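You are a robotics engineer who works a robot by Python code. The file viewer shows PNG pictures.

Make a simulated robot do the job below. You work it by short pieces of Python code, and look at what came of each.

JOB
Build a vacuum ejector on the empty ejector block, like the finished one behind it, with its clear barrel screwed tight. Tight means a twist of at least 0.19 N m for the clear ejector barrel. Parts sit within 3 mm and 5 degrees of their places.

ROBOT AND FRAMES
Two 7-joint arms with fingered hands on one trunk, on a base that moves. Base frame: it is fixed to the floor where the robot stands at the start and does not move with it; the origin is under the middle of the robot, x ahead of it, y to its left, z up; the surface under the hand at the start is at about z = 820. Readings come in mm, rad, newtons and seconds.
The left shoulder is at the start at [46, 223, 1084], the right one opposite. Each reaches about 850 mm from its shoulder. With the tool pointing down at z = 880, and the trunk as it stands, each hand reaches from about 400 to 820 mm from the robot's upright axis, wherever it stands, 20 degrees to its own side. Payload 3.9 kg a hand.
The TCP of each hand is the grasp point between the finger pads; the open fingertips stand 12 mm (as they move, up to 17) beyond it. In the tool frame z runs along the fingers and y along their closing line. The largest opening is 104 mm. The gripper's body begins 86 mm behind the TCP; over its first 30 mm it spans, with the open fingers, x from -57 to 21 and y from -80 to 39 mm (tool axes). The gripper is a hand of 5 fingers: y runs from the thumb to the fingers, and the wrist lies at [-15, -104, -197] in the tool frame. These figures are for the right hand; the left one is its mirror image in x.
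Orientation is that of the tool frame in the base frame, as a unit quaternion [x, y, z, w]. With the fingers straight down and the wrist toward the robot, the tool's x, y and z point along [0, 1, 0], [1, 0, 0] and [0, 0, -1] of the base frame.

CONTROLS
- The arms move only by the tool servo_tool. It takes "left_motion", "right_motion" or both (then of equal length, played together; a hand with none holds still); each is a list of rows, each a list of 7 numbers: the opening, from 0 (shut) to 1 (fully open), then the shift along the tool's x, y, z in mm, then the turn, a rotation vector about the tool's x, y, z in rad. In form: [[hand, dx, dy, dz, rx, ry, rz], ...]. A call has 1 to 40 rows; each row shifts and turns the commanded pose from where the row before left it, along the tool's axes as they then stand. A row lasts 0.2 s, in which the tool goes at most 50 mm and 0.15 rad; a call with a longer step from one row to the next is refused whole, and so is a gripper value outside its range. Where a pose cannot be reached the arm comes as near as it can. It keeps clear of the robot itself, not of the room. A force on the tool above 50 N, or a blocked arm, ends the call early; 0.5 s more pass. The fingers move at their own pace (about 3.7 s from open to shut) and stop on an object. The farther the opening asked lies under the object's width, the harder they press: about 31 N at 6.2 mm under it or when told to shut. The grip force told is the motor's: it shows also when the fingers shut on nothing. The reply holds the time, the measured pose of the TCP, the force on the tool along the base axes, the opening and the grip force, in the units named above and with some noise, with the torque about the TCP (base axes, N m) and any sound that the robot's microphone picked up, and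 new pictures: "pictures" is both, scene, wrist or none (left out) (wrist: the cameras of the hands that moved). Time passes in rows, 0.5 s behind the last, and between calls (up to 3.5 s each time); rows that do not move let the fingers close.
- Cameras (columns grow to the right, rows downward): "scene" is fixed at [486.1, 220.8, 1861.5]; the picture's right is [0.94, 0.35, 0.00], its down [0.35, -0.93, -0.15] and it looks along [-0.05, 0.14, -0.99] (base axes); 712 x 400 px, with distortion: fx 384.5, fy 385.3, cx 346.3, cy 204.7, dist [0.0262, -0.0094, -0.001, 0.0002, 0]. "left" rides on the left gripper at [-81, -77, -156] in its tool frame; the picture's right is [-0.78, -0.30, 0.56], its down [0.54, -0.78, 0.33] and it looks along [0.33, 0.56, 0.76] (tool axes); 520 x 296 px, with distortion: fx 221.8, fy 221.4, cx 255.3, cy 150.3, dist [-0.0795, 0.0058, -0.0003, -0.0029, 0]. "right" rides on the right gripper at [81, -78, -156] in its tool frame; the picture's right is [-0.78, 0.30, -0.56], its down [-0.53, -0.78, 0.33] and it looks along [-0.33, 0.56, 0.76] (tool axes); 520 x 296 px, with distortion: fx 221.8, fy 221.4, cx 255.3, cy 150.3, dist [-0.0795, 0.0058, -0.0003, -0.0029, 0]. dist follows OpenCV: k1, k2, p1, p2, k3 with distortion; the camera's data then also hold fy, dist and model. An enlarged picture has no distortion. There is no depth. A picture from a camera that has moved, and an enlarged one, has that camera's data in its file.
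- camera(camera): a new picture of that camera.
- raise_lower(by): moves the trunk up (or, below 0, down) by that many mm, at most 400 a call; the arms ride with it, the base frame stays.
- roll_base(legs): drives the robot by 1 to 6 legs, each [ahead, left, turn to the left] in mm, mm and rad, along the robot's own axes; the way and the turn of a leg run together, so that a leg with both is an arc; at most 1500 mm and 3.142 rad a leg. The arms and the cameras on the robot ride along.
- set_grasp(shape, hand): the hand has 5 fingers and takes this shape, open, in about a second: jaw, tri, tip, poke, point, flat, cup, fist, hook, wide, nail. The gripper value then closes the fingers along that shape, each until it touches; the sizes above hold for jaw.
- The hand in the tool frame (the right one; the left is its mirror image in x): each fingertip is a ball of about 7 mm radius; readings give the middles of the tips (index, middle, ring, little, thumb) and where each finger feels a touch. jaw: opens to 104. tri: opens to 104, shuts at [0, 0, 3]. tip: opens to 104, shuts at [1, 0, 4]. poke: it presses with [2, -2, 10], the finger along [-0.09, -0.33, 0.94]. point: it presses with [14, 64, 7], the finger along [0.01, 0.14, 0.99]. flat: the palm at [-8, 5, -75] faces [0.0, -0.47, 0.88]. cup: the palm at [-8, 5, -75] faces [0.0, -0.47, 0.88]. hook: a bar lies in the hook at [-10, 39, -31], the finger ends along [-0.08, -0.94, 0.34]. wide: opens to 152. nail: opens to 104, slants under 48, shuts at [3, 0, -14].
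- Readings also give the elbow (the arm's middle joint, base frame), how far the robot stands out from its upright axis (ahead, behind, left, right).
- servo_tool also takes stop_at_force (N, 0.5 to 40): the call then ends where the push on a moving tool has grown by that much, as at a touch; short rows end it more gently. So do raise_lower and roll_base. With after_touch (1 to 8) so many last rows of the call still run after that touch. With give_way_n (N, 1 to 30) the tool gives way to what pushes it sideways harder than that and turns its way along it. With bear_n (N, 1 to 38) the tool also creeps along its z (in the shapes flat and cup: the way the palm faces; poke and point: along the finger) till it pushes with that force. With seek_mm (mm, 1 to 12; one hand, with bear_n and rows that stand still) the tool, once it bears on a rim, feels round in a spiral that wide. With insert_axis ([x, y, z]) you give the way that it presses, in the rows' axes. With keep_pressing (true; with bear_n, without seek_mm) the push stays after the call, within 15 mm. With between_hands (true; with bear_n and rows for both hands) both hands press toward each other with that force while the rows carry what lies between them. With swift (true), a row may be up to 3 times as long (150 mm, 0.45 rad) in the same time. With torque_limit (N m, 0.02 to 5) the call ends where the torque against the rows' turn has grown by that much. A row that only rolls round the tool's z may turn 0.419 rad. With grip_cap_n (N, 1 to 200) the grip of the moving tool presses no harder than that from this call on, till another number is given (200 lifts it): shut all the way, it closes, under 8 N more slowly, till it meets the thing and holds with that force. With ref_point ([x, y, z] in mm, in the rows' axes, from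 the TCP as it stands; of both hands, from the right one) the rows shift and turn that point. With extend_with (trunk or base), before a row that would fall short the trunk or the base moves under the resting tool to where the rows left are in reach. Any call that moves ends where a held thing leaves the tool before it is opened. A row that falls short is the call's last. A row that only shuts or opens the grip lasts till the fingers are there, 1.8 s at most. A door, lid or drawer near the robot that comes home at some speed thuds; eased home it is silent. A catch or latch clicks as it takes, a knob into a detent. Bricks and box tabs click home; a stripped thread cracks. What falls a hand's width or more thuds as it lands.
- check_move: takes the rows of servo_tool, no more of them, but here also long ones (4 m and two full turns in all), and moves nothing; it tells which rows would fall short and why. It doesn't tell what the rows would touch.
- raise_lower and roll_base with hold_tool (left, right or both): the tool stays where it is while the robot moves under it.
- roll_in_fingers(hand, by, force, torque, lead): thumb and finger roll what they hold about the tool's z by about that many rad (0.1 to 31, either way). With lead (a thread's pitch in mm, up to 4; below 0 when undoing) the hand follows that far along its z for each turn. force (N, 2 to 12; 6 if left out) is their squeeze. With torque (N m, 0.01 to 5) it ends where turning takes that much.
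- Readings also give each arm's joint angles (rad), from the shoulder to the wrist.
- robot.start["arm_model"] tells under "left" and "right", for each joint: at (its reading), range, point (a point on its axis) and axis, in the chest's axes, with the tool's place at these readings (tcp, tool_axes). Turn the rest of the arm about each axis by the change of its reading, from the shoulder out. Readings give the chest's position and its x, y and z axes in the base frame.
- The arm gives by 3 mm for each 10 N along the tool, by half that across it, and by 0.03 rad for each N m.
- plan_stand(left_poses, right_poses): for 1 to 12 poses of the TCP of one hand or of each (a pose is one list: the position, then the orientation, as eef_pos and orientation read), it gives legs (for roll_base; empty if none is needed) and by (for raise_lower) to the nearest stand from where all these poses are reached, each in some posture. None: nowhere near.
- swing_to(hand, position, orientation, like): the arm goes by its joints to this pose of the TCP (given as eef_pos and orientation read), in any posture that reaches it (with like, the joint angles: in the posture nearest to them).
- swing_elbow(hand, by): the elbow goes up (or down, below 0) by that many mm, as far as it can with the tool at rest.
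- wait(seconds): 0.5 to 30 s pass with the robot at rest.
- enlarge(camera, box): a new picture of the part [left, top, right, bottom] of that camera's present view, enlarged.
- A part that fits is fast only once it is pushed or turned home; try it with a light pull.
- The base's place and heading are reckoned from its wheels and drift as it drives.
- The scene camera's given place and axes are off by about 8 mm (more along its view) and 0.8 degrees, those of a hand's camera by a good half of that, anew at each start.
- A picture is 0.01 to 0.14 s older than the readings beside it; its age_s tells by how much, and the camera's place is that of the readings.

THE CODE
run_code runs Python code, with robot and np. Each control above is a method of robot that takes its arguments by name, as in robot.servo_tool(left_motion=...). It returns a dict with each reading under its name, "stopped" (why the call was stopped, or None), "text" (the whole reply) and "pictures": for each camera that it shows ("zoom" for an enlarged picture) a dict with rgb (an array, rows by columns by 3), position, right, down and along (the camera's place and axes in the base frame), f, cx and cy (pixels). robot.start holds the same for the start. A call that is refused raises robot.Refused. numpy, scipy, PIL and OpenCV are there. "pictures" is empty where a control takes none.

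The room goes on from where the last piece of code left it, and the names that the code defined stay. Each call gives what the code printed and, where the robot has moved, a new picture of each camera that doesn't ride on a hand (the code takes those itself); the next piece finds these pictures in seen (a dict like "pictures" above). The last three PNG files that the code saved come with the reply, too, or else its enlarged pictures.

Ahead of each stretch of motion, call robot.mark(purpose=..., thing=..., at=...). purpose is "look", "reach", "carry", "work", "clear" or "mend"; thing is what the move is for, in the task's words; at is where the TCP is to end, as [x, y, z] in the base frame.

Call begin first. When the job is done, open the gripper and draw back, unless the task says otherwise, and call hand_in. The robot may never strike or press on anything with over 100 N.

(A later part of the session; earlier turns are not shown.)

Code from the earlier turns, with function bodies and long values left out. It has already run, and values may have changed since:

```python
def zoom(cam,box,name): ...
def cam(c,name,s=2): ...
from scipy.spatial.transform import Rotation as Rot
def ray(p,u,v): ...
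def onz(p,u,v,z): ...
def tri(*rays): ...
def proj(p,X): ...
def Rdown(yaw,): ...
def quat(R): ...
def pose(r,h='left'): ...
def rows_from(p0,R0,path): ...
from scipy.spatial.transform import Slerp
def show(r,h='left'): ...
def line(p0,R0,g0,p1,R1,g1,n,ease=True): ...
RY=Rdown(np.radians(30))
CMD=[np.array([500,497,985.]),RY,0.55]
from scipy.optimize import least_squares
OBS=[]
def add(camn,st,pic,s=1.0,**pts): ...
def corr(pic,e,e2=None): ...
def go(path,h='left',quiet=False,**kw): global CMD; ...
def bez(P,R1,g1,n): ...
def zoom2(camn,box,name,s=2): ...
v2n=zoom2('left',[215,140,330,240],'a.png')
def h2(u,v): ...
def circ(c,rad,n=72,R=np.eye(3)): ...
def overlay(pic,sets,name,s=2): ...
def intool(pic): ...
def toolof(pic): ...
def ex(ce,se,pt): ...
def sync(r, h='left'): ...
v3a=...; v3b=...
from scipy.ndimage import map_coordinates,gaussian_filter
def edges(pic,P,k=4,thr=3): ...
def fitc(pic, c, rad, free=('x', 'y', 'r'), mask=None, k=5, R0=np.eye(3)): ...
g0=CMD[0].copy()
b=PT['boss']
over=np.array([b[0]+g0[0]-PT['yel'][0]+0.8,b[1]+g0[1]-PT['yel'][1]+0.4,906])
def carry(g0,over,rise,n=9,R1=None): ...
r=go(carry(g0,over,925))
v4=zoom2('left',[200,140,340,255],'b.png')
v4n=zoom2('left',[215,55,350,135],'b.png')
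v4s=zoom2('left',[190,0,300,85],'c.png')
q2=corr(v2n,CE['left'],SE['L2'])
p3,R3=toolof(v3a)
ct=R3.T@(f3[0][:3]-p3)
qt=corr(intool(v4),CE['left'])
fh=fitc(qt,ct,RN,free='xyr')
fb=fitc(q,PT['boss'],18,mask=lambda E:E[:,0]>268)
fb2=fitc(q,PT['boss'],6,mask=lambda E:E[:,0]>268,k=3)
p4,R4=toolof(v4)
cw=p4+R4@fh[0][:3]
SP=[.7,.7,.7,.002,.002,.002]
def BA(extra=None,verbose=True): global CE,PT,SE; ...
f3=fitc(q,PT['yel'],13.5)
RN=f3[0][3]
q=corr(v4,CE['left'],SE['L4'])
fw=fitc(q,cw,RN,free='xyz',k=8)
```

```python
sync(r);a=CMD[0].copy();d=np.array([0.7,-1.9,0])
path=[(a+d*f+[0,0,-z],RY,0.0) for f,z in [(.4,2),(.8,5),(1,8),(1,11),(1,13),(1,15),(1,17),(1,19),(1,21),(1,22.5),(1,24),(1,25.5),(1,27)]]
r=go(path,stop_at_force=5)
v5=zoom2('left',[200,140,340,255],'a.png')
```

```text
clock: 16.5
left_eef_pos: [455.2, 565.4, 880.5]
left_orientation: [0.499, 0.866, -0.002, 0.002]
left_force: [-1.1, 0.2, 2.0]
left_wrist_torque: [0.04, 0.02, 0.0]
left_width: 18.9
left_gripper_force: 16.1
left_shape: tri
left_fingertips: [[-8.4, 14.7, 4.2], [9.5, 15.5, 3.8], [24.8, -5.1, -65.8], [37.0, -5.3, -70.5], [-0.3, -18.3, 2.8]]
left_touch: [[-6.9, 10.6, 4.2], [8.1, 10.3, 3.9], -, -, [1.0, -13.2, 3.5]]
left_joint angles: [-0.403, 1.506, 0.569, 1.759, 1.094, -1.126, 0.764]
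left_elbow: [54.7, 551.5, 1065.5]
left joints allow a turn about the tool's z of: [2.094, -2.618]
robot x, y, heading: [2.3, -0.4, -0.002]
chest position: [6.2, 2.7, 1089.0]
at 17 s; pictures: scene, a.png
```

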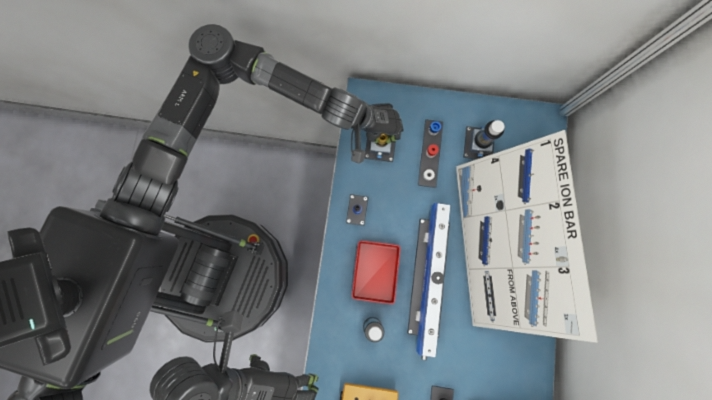

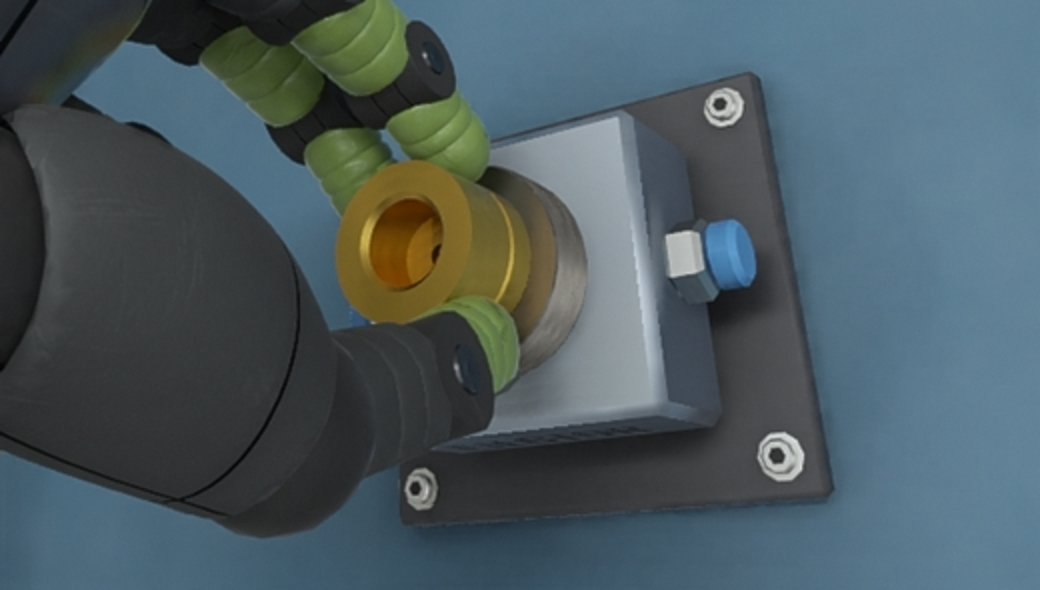

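```python
def locate(pic,pts):
    # camera pose of this picture from known landmarks
    def f(e):
        q=corr(pic,CE['left'],e)
        return np.r_[np.concatenate([(proj(q,PT[k])[0]-np.array(uv))/.5 for k,uv in pts.items()]),e/SP]
    s=least_squares(f,np.zeros(6),x_scale=SP);return corr(pic,CE['left'],s.x),s.x
def screws(pic,keys='ACD'):
    q=corr(pic,CE['left'],SE['L4']);g=pic['rgb'].astype(float).mean(2);out={}
    for k in keys:
        u,v=proj(q,PT[k])[0];dep=(PT[k]-q['position'])@q['along'];sc=pic['f']/dep
        if not(12<u<g.shape[1]-12 and 12<v<g.shape[0]-12): continue
        D=gaussian_filter(g,2.4*sc)-gaussian_filter(g,1.0*sc);w=int(2.5*sc)+1
        u0,v0=int(round(u)),int(round(v));W=D[v0-w:v0+w+1,u0-w:u0+w+1];j,i=np.unravel_index(np.argmax(W),W.shape);i+=u0-w;j+=v0-w
        if D[j,i]<15: continue
        du=.5*(D[j,i-1]-D[j,i+1])/(D[j,i-1]-2*D[j,i]+D[j,i+1]);dv=.5*(D[j-1,i]-D[j+1,i])/(D[j-1,i]-2*D[j,i]+D[j+1,i])
        out[k]=(i+du,j+dv)
    return out
robot.mark(purpose='work',thing='yellow nozzle',at=[455,565,880])
r=go([(CMD[0]-[0,0,z],RY,0.0) for z in (1,2,2,2)],stop_at_force=9)
v6=zoom2('left',[200,140,340,255],'a.png')
for v in (v5,v6):
    s=screws(v);q,e=locate(v,s);print(s,e)
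    f=fitc(q,PT['boss']+[0,0,19],RN,free='xyz',k=8);print(f,fitc(q,f[0][:3],RN,free='xyzab'))
```

```text
clock: 17.5
left_eef_pos: [455.1, 565.3, 880.1]
left_orientation: [0.499, 0.866, -0.001, 0.002]
left_force: [-1.0, 1.0, 4.4]
left_mean force: [-0.31, 0.63, 4.13]
left_wrist_torque: [0.01, 0.0, 0.02]
left_width: 19.3
left_gripper_force: 16.2
left_shape: tri
left_fingertips: [[-7.4, 14.5, 3.5], [9.5, 15.5, 3.8], [24.8, -5.1, -65.8], [37.0, -5.3, -70.5], [-0.3, -18.3, 2.8]]
left_touch: [[-7.2, 9.9, 3.6], [7.3, 10.9, 4.1], -, -, [1.0, -13.0, 2.9]]
left_joint angles: [-0.403, 1.504, 0.567, 1.759, 1.093, -1.124, 0.764]
left_elbow: [54.7, 551.5, 1065.5]
left joints allow a turn about the tool's z of: [2.094, -2.618]
robot x, y, heading: [2.3, -0.4, -0.002]
chest position: [6.2, 2.3, 1088.5]
{'C': (np.float64(388.160560075196), np.float64(227.45416999054797)), 'D': (np.float64(359.6342346313952), np.float64(51.690898415497266))} [ 0.41   0.026  0.186 -0.     0.001 -0.   ]
(array([455.079, 566.793, 886.79 ,  13.564,   0.   ,   0.   ]), 0.11325441663189192, 72) (array([455.176, 567.14 , 886.321,  13.564,   0.008,  -0.001]), 0.1259782032821199, 72)
{'C': (np.float64(387.5966325852719), np.float64(227.91201811831522)), 'D': (np.float64(359.1896887196323), np.float64(51.74752667093549))} [ 0.461 -0.025  0.291  0.     0.001 -0.   ]
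(array([455.011, 566.758, 886.853,  13.564,   0.   ,   0.   ]), 0.1488844119784659, 72) (array([455.036, 566.882, 886.684,  13.564,   0.003,  -0.007]), 0.1335154097830628, 72)
at 18 s; pictures: scene, a.png
```

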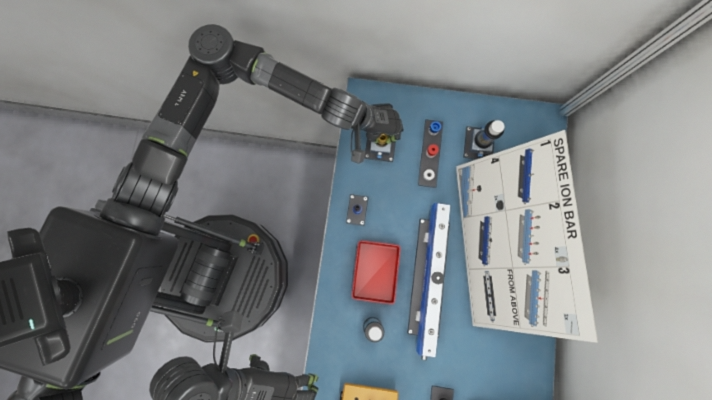

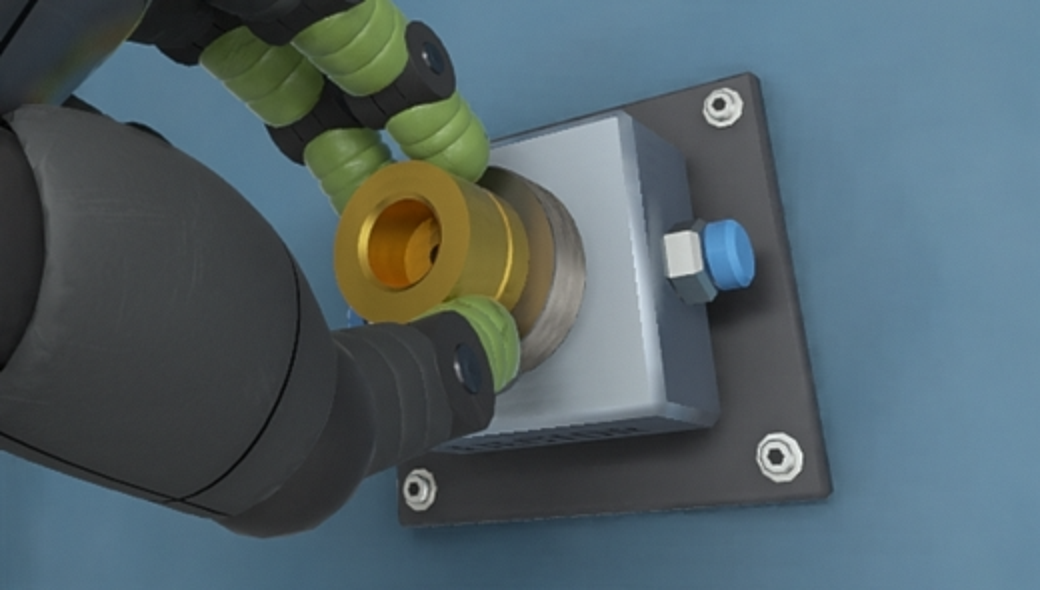

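```python
def arc(start,end,rise,n,g,R0=None,R1=None,v0=0.6):
    P=[np.array(start,float),np.r_[start[:2],rise],np.r_[end[:2],rise],np.array(end,float)];out=[]
    R0=CMD[1] if R0 is None else R0;R1=R0 if R1 is None else R1;sl=Slerp([0,1],Rot.from_matrix([R0,R1]))
    for i in range(1,n+1):
        t=i/n;s=min(1,t*t*(3-2*t)+v0*t*(1-t)**2);Q=list(P)
        while len(Q)>1: Q=[a+(b-a)*s for a,b in zip(Q,Q[1:])]
        out.append((Q[0],sl(s).as_matrix(),g))
    return out
a=CMD[0].copy()
robot.mark(purpose='clear',thing='yellow nozzle',at=(a+[0,0,24]).round(1).tolist())
r=go([(a,RY,0.42)],quiet=True);print(r['left_width'],r['left_force'])
robot.mark(purpose='reach',thing='blue nozzle',at=[579,655,853])
path=[(a+[0,0,z],RY,0.42) for z in (4,13,24)]+arc(a+[0,0,24],np.array([578.9,654.9,880]),935,9,0.42)
print(robot.check_move(left_motion=rows_from(CMD[0],CMD[1],path))['text'])
r=go(path)
v7=zoom2('left',[200,135,330,240],'a.png')
q=corr(v7,CE['left']);f=fitc(q,PT['blue'],RN,free='xyz',k=9);print(f)
p,R=toolof(v7);print('in tool',R.T@(f[0][:3]-p),p)
```

```text
43.6 [-0.1, 0.6, 0.1]
every row is in reach
left fingertips at the last pose, as now bent (base frame): [[609.0, 662.0, 877.0], [601.0, 678.0, 877.0], [562.0, 674.0, 938.0], [555.0, 683.0, 943.0], [554.0, 641.0, 878.0]]
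clock: 23.1
left_eef_pos: [580.3, 656.4, 881.0]
left_orientation: [0.5, 0.866, 0.001, -0.001]
left_force: [1.1, -0.9, -1.0]
left_wrist_torque: [0.01, -0.01, -0.03]
left_width: 43.6
left_gripper_force: 0.0
left_shape: tri
left_fingertips: [[-8.8, 28.1, 3.9], [9.2, 29.0, 4.1], [24.3, -7.3, -56.0], [36.1, -7.3, -61.9], [-0.7, -29.6, 2.8]]
left_joint angles: [-0.998, 2.077, 0.674, 0.895, 1.871, -0.705, 0.3]
left_elbow: [207.7, 501.2, 1144.2]
left joints allow a turn about the tool's z of: [0.349, -1.047]
robot x, y, heading: [2.3, -0.4, -0.002]
chest position: [8.3, 3.4, 1088.1]
(array([578.478, 656.058, 856.734,  13.564,   0.   ,   0.   ]), 0.0692828092458932, 72)
in tool [ 0.279 -2.24  23.801] [580.594 656.884 880.534]
at 23 s; pictures: scene, a.png
```

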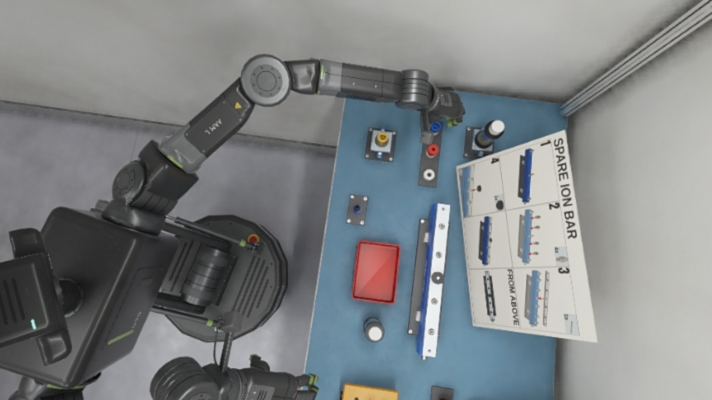

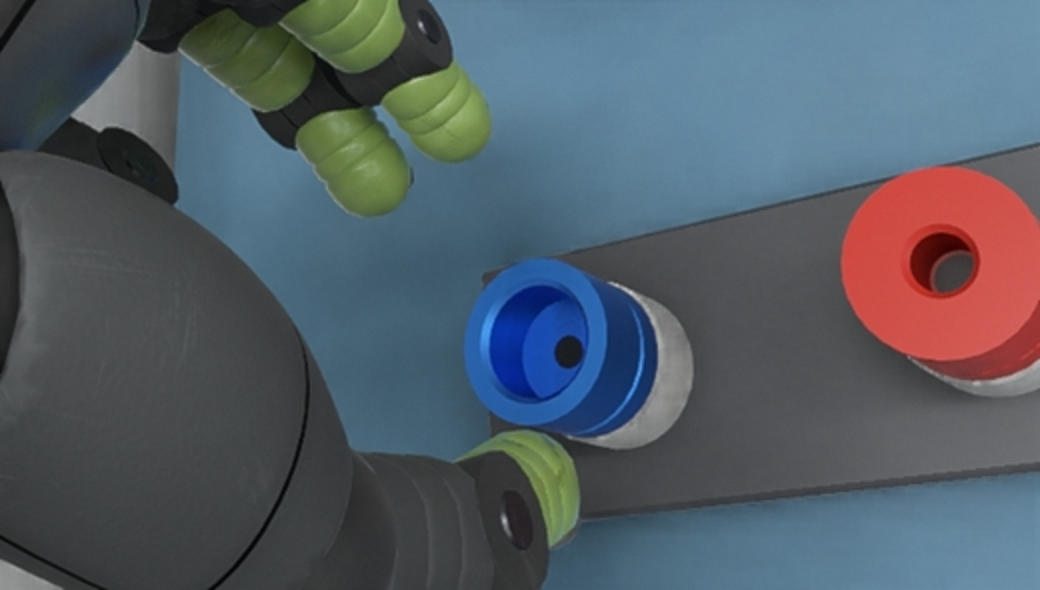

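```python
WANT=np.array([1.4,0.9,-4.6])
def descend_grip(ct,thing):
    global r
    sync(r);tgt=CMD[0]+CMD[1]@(ct-WANT)
    robot.mark(purpose='reach',thing=thing,at=tgt.round(1).tolist())
    path=bez([np.r_[tgt[:2],tgt[2]+15],tgt],CMD[1],0.36,4)
    print(robot.check_move(left_motion=rows_from(CMD[0],CMD[1],path))['text'].split('\n')[0])
    r=go(path,stop_at_force=6,quiet=True);print(r['left_eef_pos'],r['left_force'])
    if not r['stopped']:
        r=go([(tgt,CMD[1],0.0),(tgt,CMD[1],0.0)],grip_cap_n=16)
descend_grip(R.T@(f[0][:3]-p),'blue nozzle')
v8=zoom2('left',[195,125,310,225],'a.png')
qt=corr(intool(v8),CE['left']);print(fitc(qt,WANT,RN,free='xyz',k=7))
```

```text
every row is in reach
[577.7, 653.8, 851.5] [0.6, -0.4, 0.2]
clock: 26.7
left_eef_pos: [577.8, 654.1, 852.0]
left_orientation: [0.5, 0.866, 0.001, -0.001]
left_force: [1.0, 0.6, -0.1]
left_mean force: [0.41, 0.07, 0.2]
left_wrist_torque: [0.04, 0.03, 0.01]
left_width: 19.7
left_gripper_force: 10.9
left_shape: tri
left_fingertips: [[-8.8, 14.6, 4.5], [9.3, 16.1, 4.5], [24.0, -6.4, -63.1], [36.0, -6.8, -68.3], [-0.3, -17.9, 2.9]]
left_touch: [[-6.9, 11.6, 3.8], [7.5, 12.0, 4.3], -, -, [0.2, -12.8, 3.8]]
left_joint angles: [-1.047, 2.07, 0.661, 0.922, 1.862, -0.639, 0.335]
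left_elbow: [207.6, 509.3, 1133.3]
left joints allow a turn about the tool's z of: [0.349, -1.047]
robot x, y, heading: [2.3, -0.4, -0.002]
chest position: [8.3, 3.4, 1088.1]
(array([ 1.754,  0.81 , -4.98 , 13.564,  0.   ,  0.   ]), 0.14925818612819483, 72)
at 27 s; pictures: scene, a.png
```

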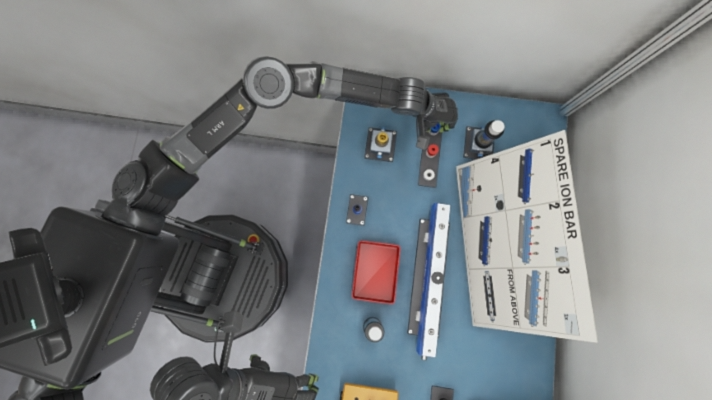

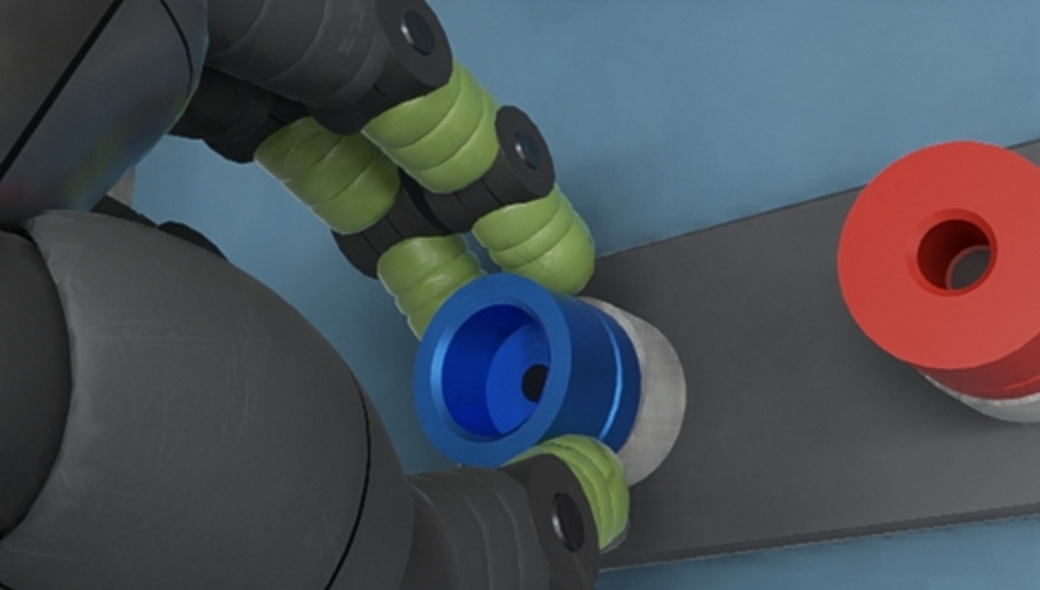

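```python
sync(r);g0=CMD[0].copy()
robot.mark(purpose='carry',thing='blue nozzle',at=[455,565,901])
path=[(g0+[0,0,d],RY,0.0) for d in (2,6,12,20)]+arc(g0+[0,0,20],np.array([455.6,566,923]),950,9,0.0)
r=go(path)
v9=zoom2('left',[200,140,340,255],'b.png')
def held_vs(v,ztop):
    s=screws(v);q,e=locate(v,s);print(list(s),e)
    p,R=toolof(v);f=fitc(q,p+R@WANT,RN,free='xyz',k=8);ft=fitc(q,f[0][:3],RN,free='xyzab');print(f,ft)
    c=f[0][:3];t=np.array([455.05,566.85,ztop]);print('delta',t-c)
    overlay(q,[(circ(c,RN),(255,0,0)),(circ(c-[0,0,19.5],RN),(255,0,0)),(circ(t,RN),(0,255,0)),(np.array([PT[k] for k in 'ACD']),(255,0,0))],'a.png',3)
    return t-c
d=held_vs(v9,886.8)
```

```text
clock: 29.8
left_eef_pos: [456.3, 565.8, 923.1]
left_orientation: [0.5, 0.866, 0.001, -0.001]
left_force: [-0.2, 1.4, 0.3]
left_wrist_torque: [-0.02, -0.03, 0.03]
left_width: 19.1
left_gripper_force: 10.9
left_shape: tri
left_fingertips: [[-7.8, 14.7, 4.3], [9.3, 16.1, 4.5], [25.5, -5.0, -65.0], [37.1, -5.4, -70.7], [0.8, -18.5, 3.3]]
left_touch: [[-6.8, 9.9, 4.1], [6.7, 11.1, 4.1], -, -, [2.0, -12.9, 2.2]]
left_joint angles: [-0.185, 1.513, 0.483, 1.756, 1.131, -1.25, 0.71]
left_elbow: [57.5, 547.3, 1068.0]
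left joints allow a turn about the tool's z of: [2.269, -2.793]
robot x, y, heading: [2.3, -0.4, -0.002]
chest position: [8.6, 1.7, 1088.1]
['C', 'D'] [-0.046 -0.386  0.114  0.001 -0.    -0.   ]
(array([455.137, 566.643, 928.793,  13.564,   0.   ,   0.   ]), 0.1797579527901721, 72) (array([455.106, 566.716, 928.676,  13.564,   0.003,  -0.018]), 0.08147009477630471, 72)
delta [ -0.087   0.207 -41.993]
at 30 s; pictures: scene, b.png, a.png
```

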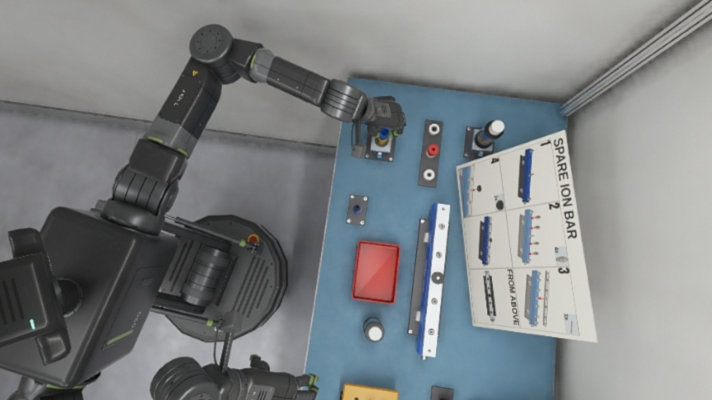

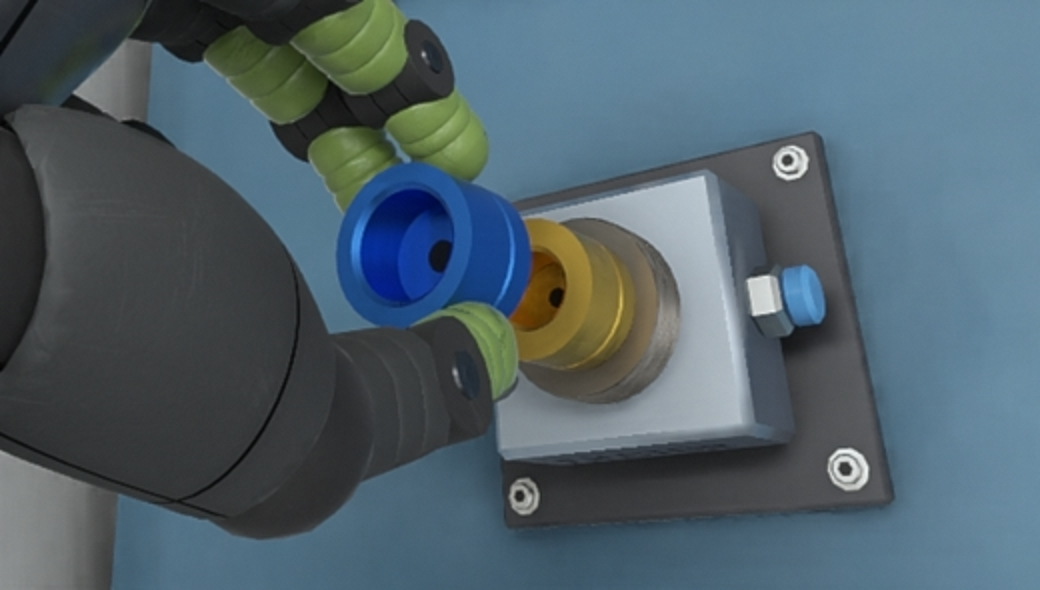

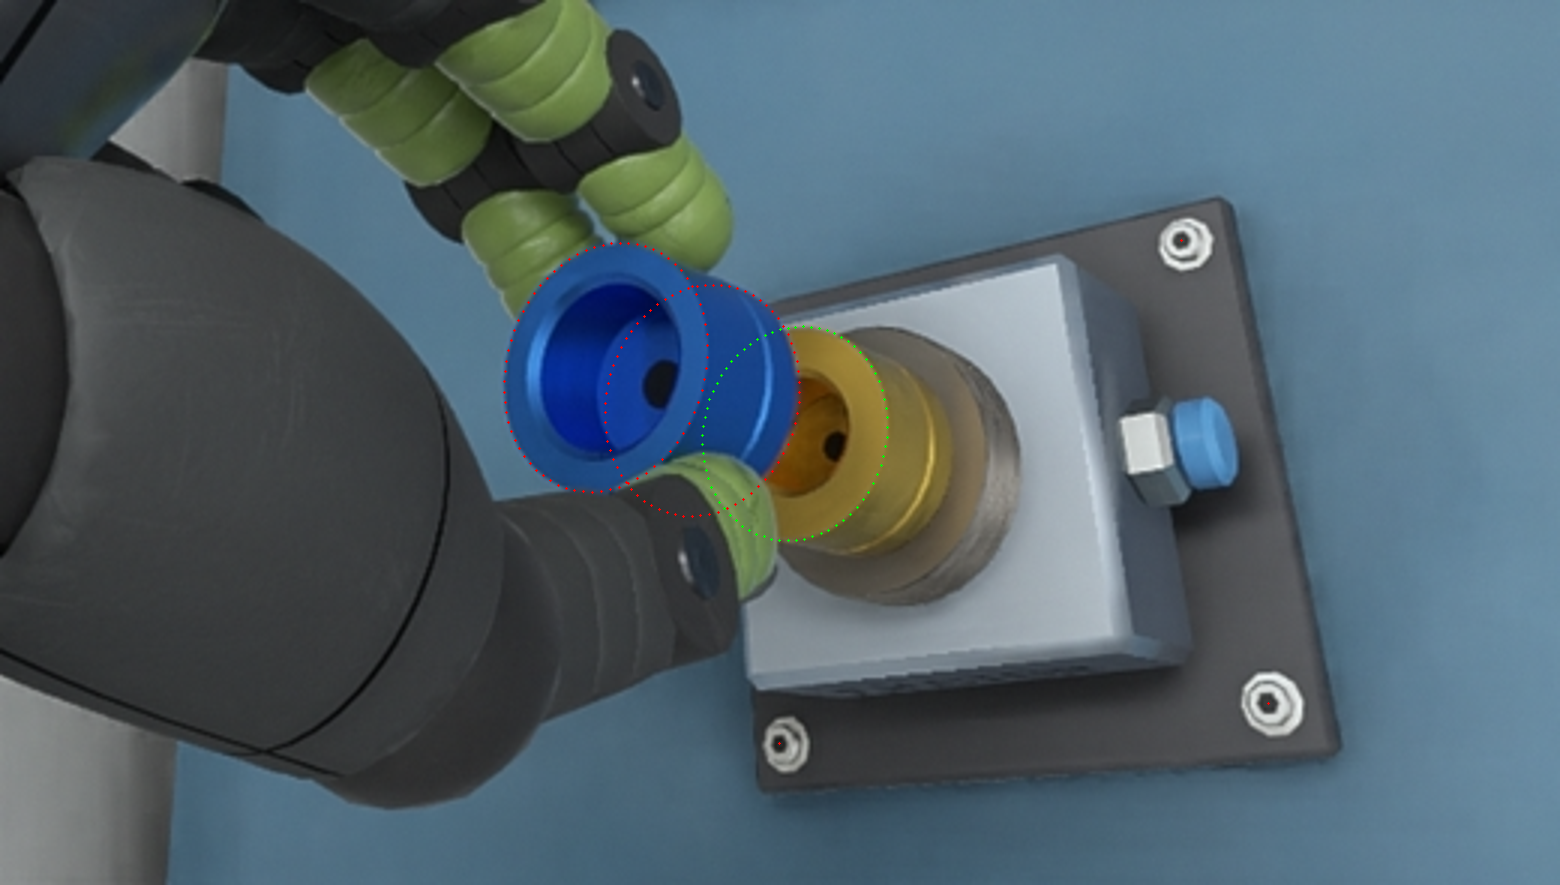

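```python
def insert(dxy,depth):
    global r
    sync(r);a=CMD[0].copy();d=np.r_[dxy,0]
    zs_=[2,5,8,10.5]+list(np.linspace(12.5,depth+3.5,8))+[depth+3.5]*2
    path=[(a+d*min(1,z/6)+[0,0,-z],CMD[1],0.0) for z in zs_]
    r=go(path,stop_at_force=6)
def seat(v,z):
    s=screws(v);q,e=locate(v,s)
    f=fitc(q,[455,566.9,z],RN,free='xyz',k=8);print(list(s),f,fitc(q,f[0][:3],RN,free='xyzab'))
insert([-0.4,0.2],22.3)
v10=zoom2('left',[200,140,340,255],'a.png');seat(v10,906.5)
```

```text
clock: 33.1
left_eef_pos: [455.7, 565.1, 901.0]
left_orientation: [0.5, 0.866, 0.001, -0.001]
left_force: [0.0, -0.4, 3.7]
left_mean force: [-0.43, -0.16, 3.52]
left_wrist_torque: [0.02, -0.04, 0.0]
left_width: 20.0
left_gripper_force: 16.5
left_shape: tri
left_fingertips: [[-9.3, 14.4, 4.1], [9.6, 15.0, 3.5], [25.5, -5.0, -65.0], [37.1, -5.4, -70.7], [0.0, -17.7, 2.5]]
left_touch: [[-6.5, 11.4, 4.6], [8.1, 11.2, 3.4], -, -, [0.9, -13.2, 3.2]]
left_joint angles: [-0.202, 1.489, 0.447, 1.761, 1.096, -1.201, 0.728]
left_elbow: [58.6, 550.0, 1062.1]
left joints allow a turn about the tool's z of: [2.269, -2.793]
robot x, y, heading: [2.3, -0.4, -0.002]
chest position: [8.1, 1.3, 1088.1]
['A', 'C', 'D'] (array([456.723, 568.377, 902.586,  13.564,   0.   ,   0.   ]), 0.08516523521870775, 72) (array([456.742, 568.441, 902.502,  13.564,   0.001,  -0.   ]), 0.0906247466383629, 72)
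at 33 s; pictures: scene, a.png
```

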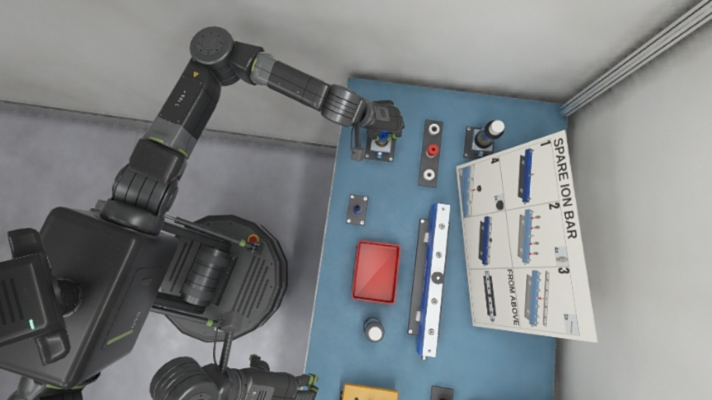

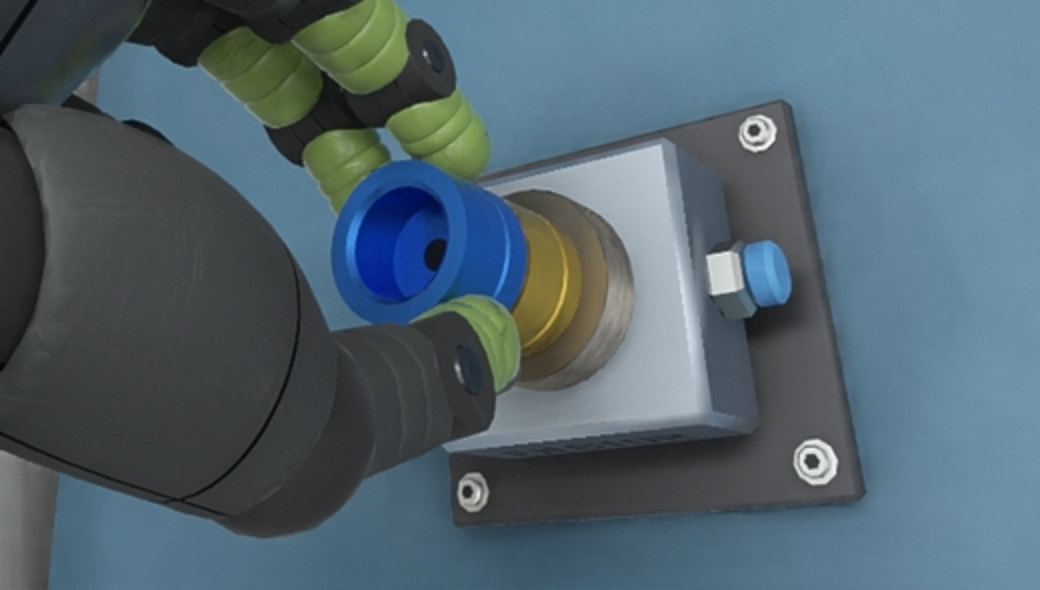

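```python
print(screws(v10),h2(468,491))
s=screws(v10,'CD');s['A']=h2(468,491);q,e=locate(v10,s);print(e)
f=fitc(q,[455,566.9,906.5],RN,free='xyz',k=8);print(f,fitc(q,f[0][:3],RN,free='xyzab'))
```

```text
{'A': (np.float64(228.64388470240613), np.float64(256.6655736641086)), 'C': (np.float64(405.70737090085515), np.float64(230.29870708968352)), 'D': (np.float64(376.73157988253644), np.float64(64.82245494821204))} (233.75, 245.25)
[ 0.314  0.257 -0.07  -0.     0.001  0.001]
(array([454.912, 567.203, 906.696,  13.564,   0.   ,   0.   ]), 0.11156646654395028, 72) (array([454.945, 567.31 , 906.557,  13.564,   0.002,   0.002]), 0.09422179968387814, 72)
at 33 s; pictures: none, as the robot has not moved
```

```python
_screws=screws
def screws(pic,keys='CD'): return _screws(pic,keys)
a=CMD[0].copy()
robot.mark(purpose='clear',thing='blue nozzle',at=(a+[0,0,24]).round(1).tolist())
r=go([(a,RY,0.42)],quiet=True);print(r['left_width'],r['left_force'],r['left_eef_pos'],a)
sync(r);a=CMD[0].copy()
robot.mark(purpose='reach',thing='red nozzle',at=[592.5,591.3,852.5])
path=[(a+[0,0,z],RY,0.42) for z in (4,13,24)]+arc(a+[0,0,24],np.array([592.3,591,878]),945,9,0.42)
print(robot.check_move(left_motion=rows_from(CMD[0],CMD[1],path))['text'])
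r=go(path)
v11=zoom2('left',[200,135,330,240],'a.png')
q=corr(v11,CE['left']);f=fitc(q,PT['red'],RN,free='xyz',k=9);print(f)
p,R=toolof(v11);ct=R.T@(f[0][:3]-p);print('in tool',ct,p)
```

```text
43.1 [0.7, 0.0, -0.4] [456.1, 565.2, 901.2] [455.9 566.  897.3]
every row is in reach
left fingertips at the last pose, as now bent (base frame): [[620.0, 597.0, 870.0], [612.0, 613.0, 870.0], [573.0, 609.0, 930.0], [567.0, 620.0, 937.0], [566.0, 576.0, 871.0]]
clock: 38.7
left_eef_pos: [591.9, 591.8, 873.8]
left_orientation: [0.5, 0.866, 0.0, -0.002]
left_force: [0.3, -0.1, 1.1]
left_wrist_torque: [0.07, 0.0, 0.05]
left_width: 43.1
left_gripper_force: 0.1
left_shape: tri
left_fingertips: [[-9.0, 27.9, 3.8], [8.5, 28.7, 4.1], [25.0, -7.4, -56.1], [36.2, -7.7, -61.6], [0.0, -30.4, 3.4]]
left_joint angles: [-0.887, 2.122, 0.539, 1.133, 1.689, -0.665, 0.635]
left_elbow: [207.3, 495.1, 1168.3]
left joints allow a turn about the tool's z of: [0.698, -1.222]
robot x, y, heading: [2.3, -0.4, -0.002]
chest position: [7.7, 1.9, 1088.4]
(array([593.147, 592.915, 859.031,  13.564,   0.   ,   0.   ]), 0.059805572317791295, 72)
in tool [-0.266  0.605 16.363] [592.533 592.812 875.395]
at 39 s; pictures: scene, a.png
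```

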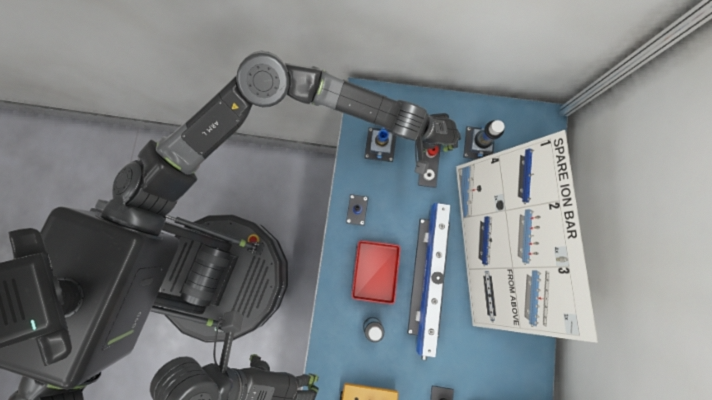

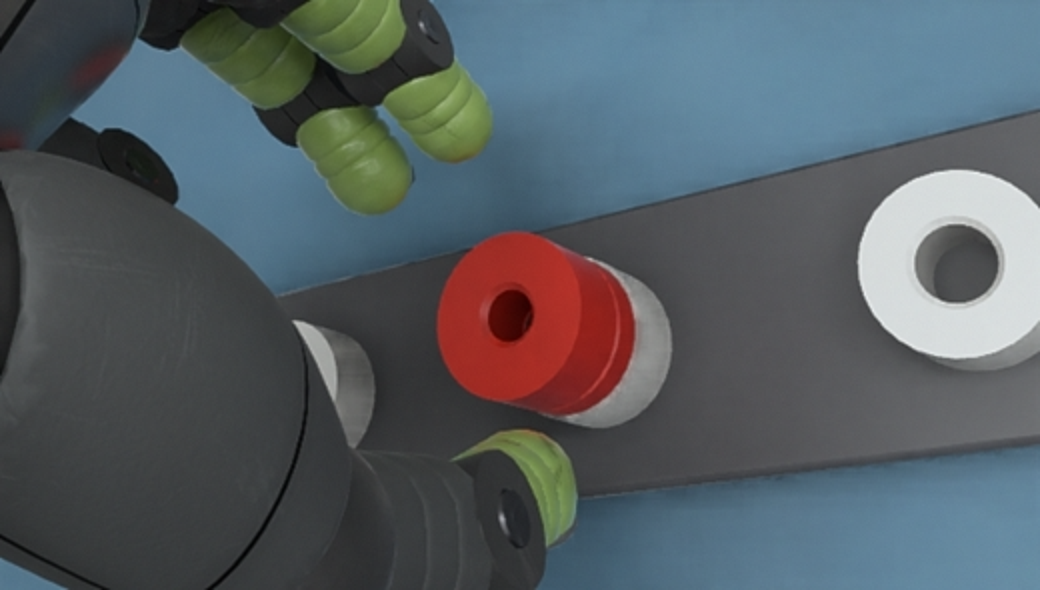

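```python
descend_grip(ct,'red nozzle')
v12=zoom2('left',[195,125,310,225],'a.png')
qt=corr(intool(v12),CE['left']);print(fitc(qt,WANT,RN,free='xyz',k=7))
```

```text
every row is in reach
[592.4, 589.5, 853.8] [-1.2, -0.3, 0.7]
clock: 42.0
left_eef_pos: [592.3, 589.4, 853.7]
left_orientation: [0.5, 0.866, 0.001, -0.001]
left_force: [-0.2, 1.0, 0.5]
left_mean force: [0.16, 0.23, 0.12]
left_wrist_torque: [0.03, 0.04, 0.02]
left_width: 19.1
left_gripper_force: 11.2
left_shape: tri
left_fingertips: [[-8.9, 15.1, 3.9], [8.1, 17.1, 4.3], [24.6, -6.7, -63.5], [36.0, -7.1, -68.2], [-0.2, -18.0, 2.4]]
left_touch: [[-4.9, 11.1, 3.3], [6.8, 12.0, 4.5], -, -, [0.8, -13.0, 2.4]]
left_joint angles: [-0.93, 2.129, 0.532, 1.134, 1.676, -0.618, 0.672]
left_elbow: [211.5, 493.1, 1155.0]
left joints allow a turn about the tool's z of: [0.698, -1.222]
robot x, y, heading: [2.3, -0.4, -0.002]
chest position: [7.7, 1.9, 1088.4]
(array([ 3.85 ,  1.86 , -2.57 , 13.564,  0.   ,  0.   ]), 0.22486182717109693, 72)
at 42 s; pictures: scene, a.png
```

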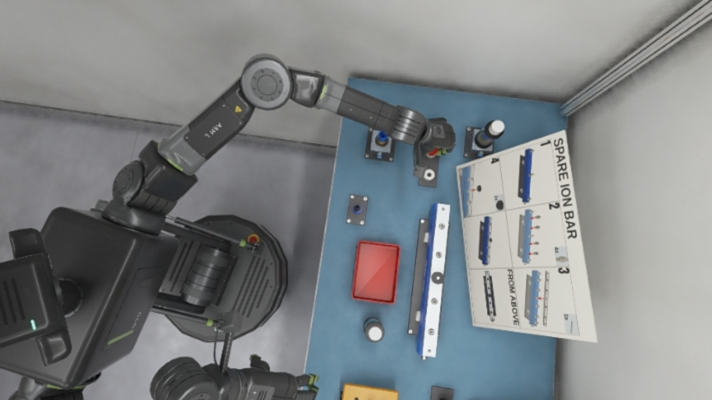

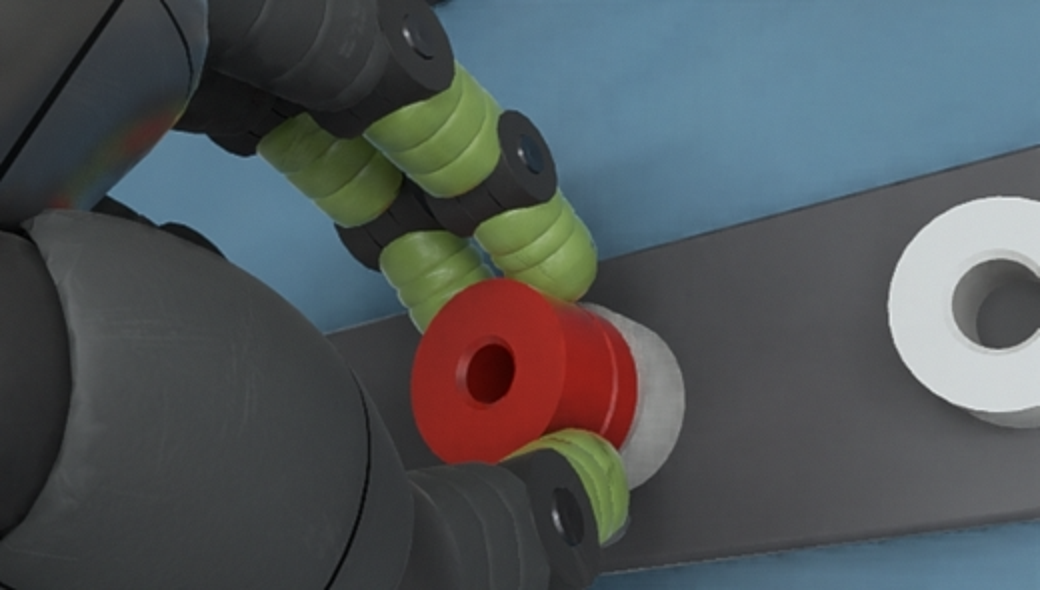

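```python
print(fitc(qt,[2.5,1,-4],RN,free='xyzab',k=7))
sync(r);g0=CMD[0].copy()
robot.mark(purpose='carry',thing='red nozzle',at=[455.5,565,921])
path=[(g0+[0,0,d],RY,0.0) for d in (2,6,12,22)]+arc(g0+[0,0,22],np.array([455.8,564.5,944]),975,10,0.0)
r=go(path)
v13=zoom2('left',[200,140,340,255],'b.png')
d=held_vs(v13,906.7)
v13b=zoom2('left',[225,160,295,215],'c.png')
qt=corr(intool(v13b),CE['left']);print(fitc(qt,[2.5,1,-4],RN,free='xyzab',k=9))
```

```text
(array([ 3.943,  2.034, -2.383, 13.564,  0.01 ,  0.005]), 0.20498458918323872, 72)
clock: 45.1
left_eef_pos: [456.0, 565.1, 943.7]
left_orientation: [0.5, 0.866, 0.001, -0.001]
left_force: [0.1, 0.6, -0.7]
left_wrist_torque: [0.0, 0.0, -0.01]
left_width: 17.8
left_gripper_force: 11.5
left_shape: tri
left_fingertips: [[-8.4, 13.8, 4.0], [8.9, 16.7, 4.7], [24.9, -4.4, -64.6], [37.1, -6.8, -71.8], [0.2, -16.9, 2.8]]
left_touch: [[-4.9, 11.0, 4.1], [8.3, 12.2, 4.5], -, -, [0.6, -12.0, 3.0]]
left_joint angles: [-0.005, 1.52, 0.365, 1.745, 1.154, -1.304, 0.688]
left_elbow: [63.1, 552.6, 1074.1]
left joints allow a turn about the tool's z of: [2.269, -2.618]
robot x, y, heading: [2.3, -0.4, -0.002]
chest position: [7.2, 2.6, 1087.8]
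['C', 'D'] [-0.048  0.076  0.195  0.    -0.     0.001]
(array([455.418, 570.004, 947.215,  13.564,   0.   ,   0.   ]), 0.23645447074489484, 63) (array([455.614, 570.227, 946.883,  13.564,   0.012,   0.036]), 0.24247876878315205, 64)
delta [ -0.368  -3.154 -40.515]
(array([ 4.041,  1.6  , -3.377, 13.564,  0.018, -0.006]), 0.10939802487877145, 58)
at 45 s; pictures: scene, b.png, a.png, c.png
```

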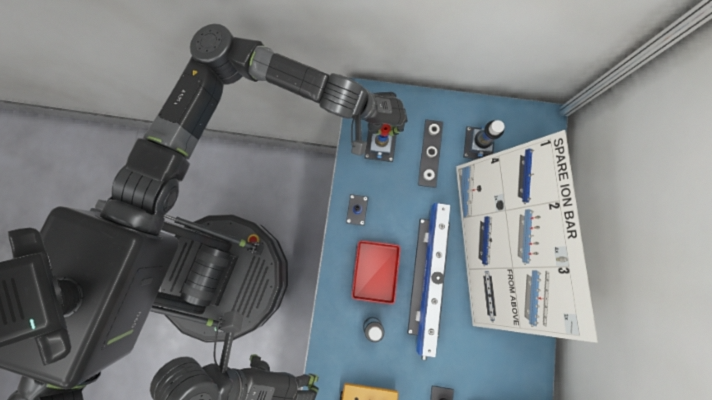

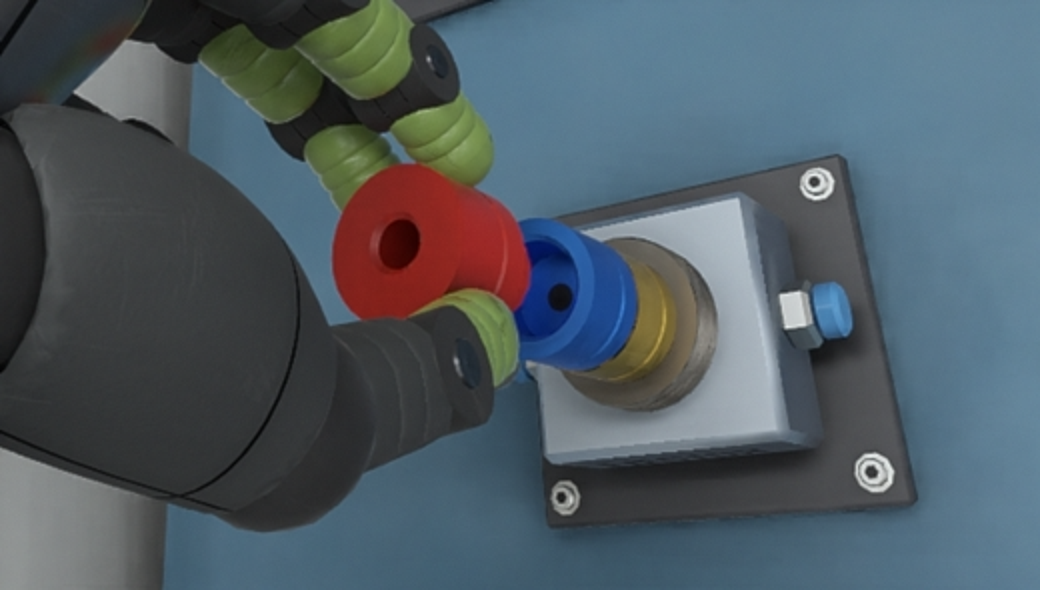

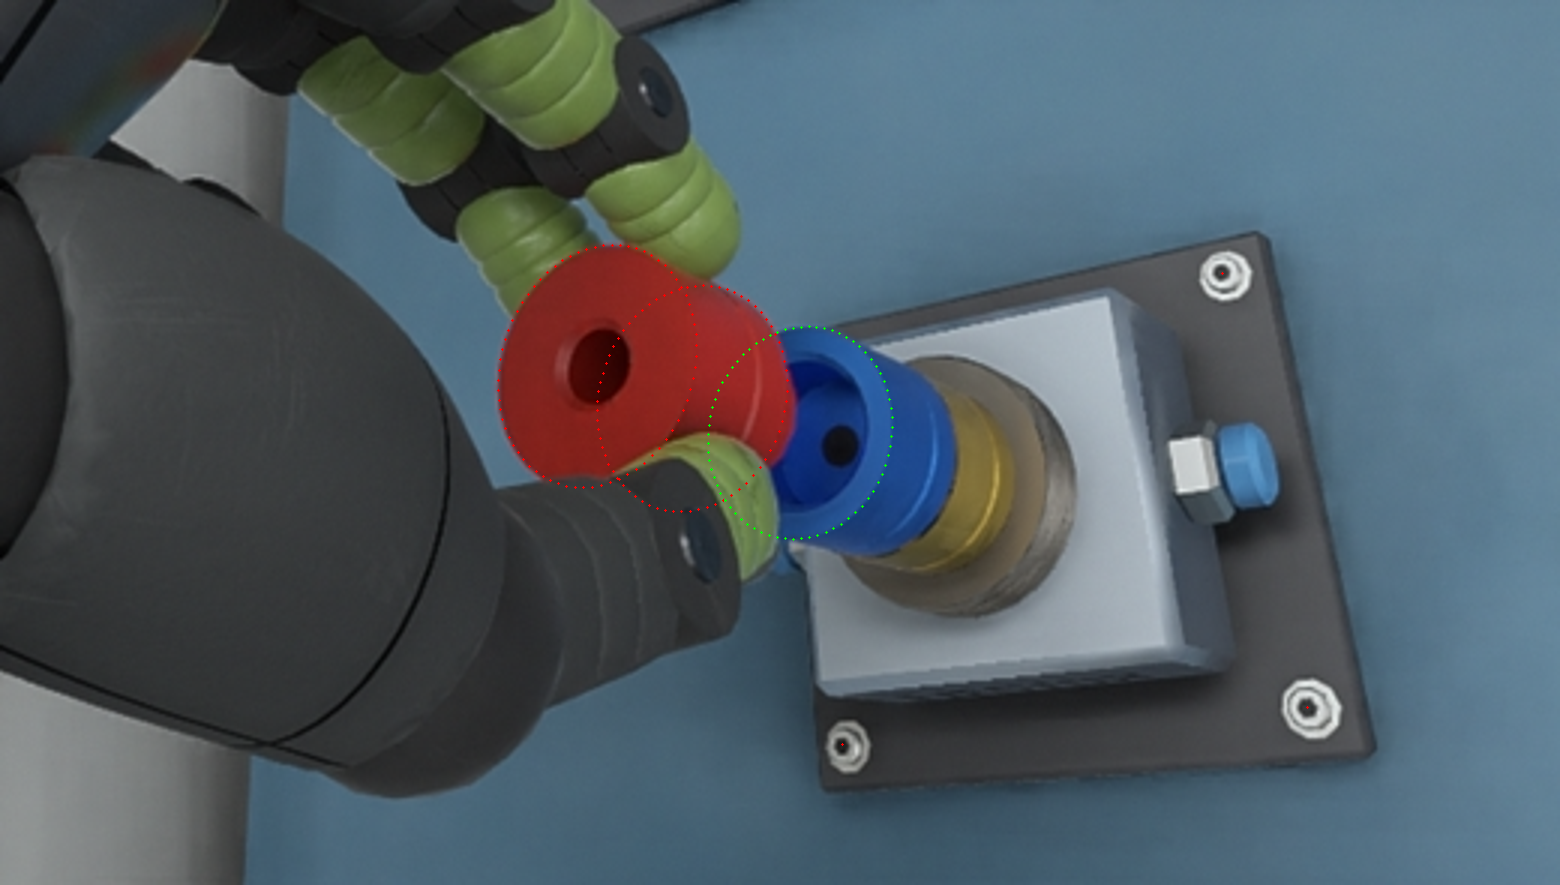

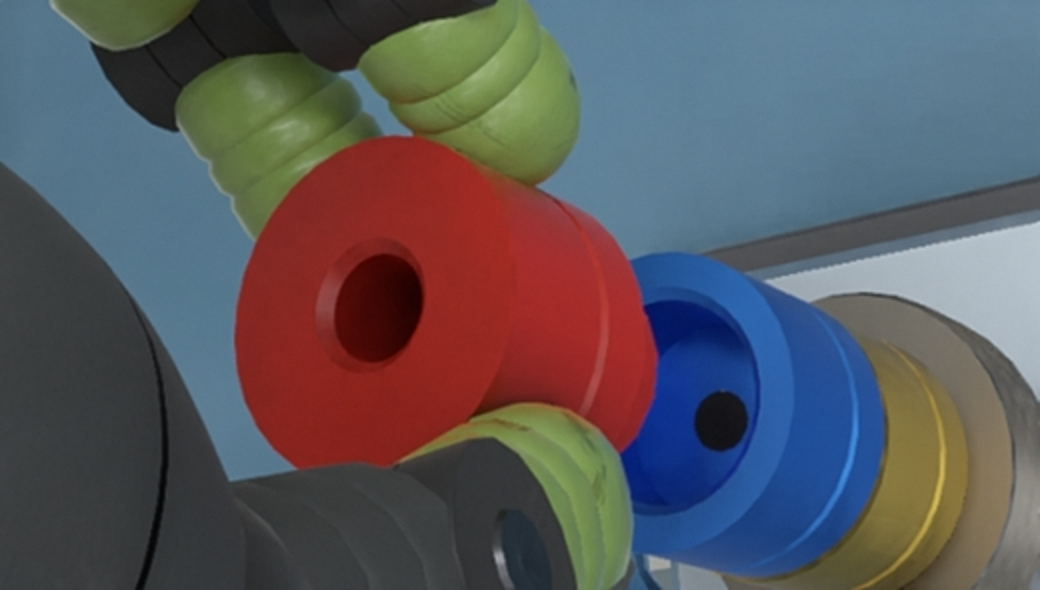

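```python
insert([-0.1,-2.6],21.0)
v14=zoom2('left',[200,140,340,255],'a.png');seat(v14,926.4)
```

```text
clock: 48.1
left_eef_pos: [455.3, 562.2, 920.9]
left_orientation: [0.502, 0.865, 0.002, -0.001]
left_force: [-0.5, 0.5, 3.5]
left_mean force: [0.14, 0.35, 3.24]
left_wrist_torque: [0.04, 0.0, 0.0]
left_width: 18.3
left_gripper_force: 15.8
left_shape: tri
left_fingertips: [[-9.0, 13.2, 3.7], [8.9, 16.7, 4.7], [24.9, -4.4, -64.6], [37.1, -6.8, -71.8], [0.4, -17.0, 3.1]]
left_touch: [[-5.3, 10.0, 2.8], [8.0, 14.4, 4.2], -, -, [3.0, -12.0, 2.4]]
left_joint angles: [-0.021, 1.484, 0.34, 1.766, 1.103, -1.274, 0.709]
left_elbow: [62.0, 550.0, 1059.0]
left joints allow a turn about the tool's z of: [2.269, -2.793]
robot x, y, heading: [2.3, -0.4, -0.002]
chest position: [6.9, 2.4, 1087.8]
['C', 'D'] (array([455.068, 566.513, 926.005,  13.564,   0.   ,   0.   ]), 0.1557373440017875, 68) (array([455.491, 567.68 , 924.527,  13.564,   0.019,   0.024]), 0.2191800072375757, 69)
at 48 s; pictures: scene, a.png
```

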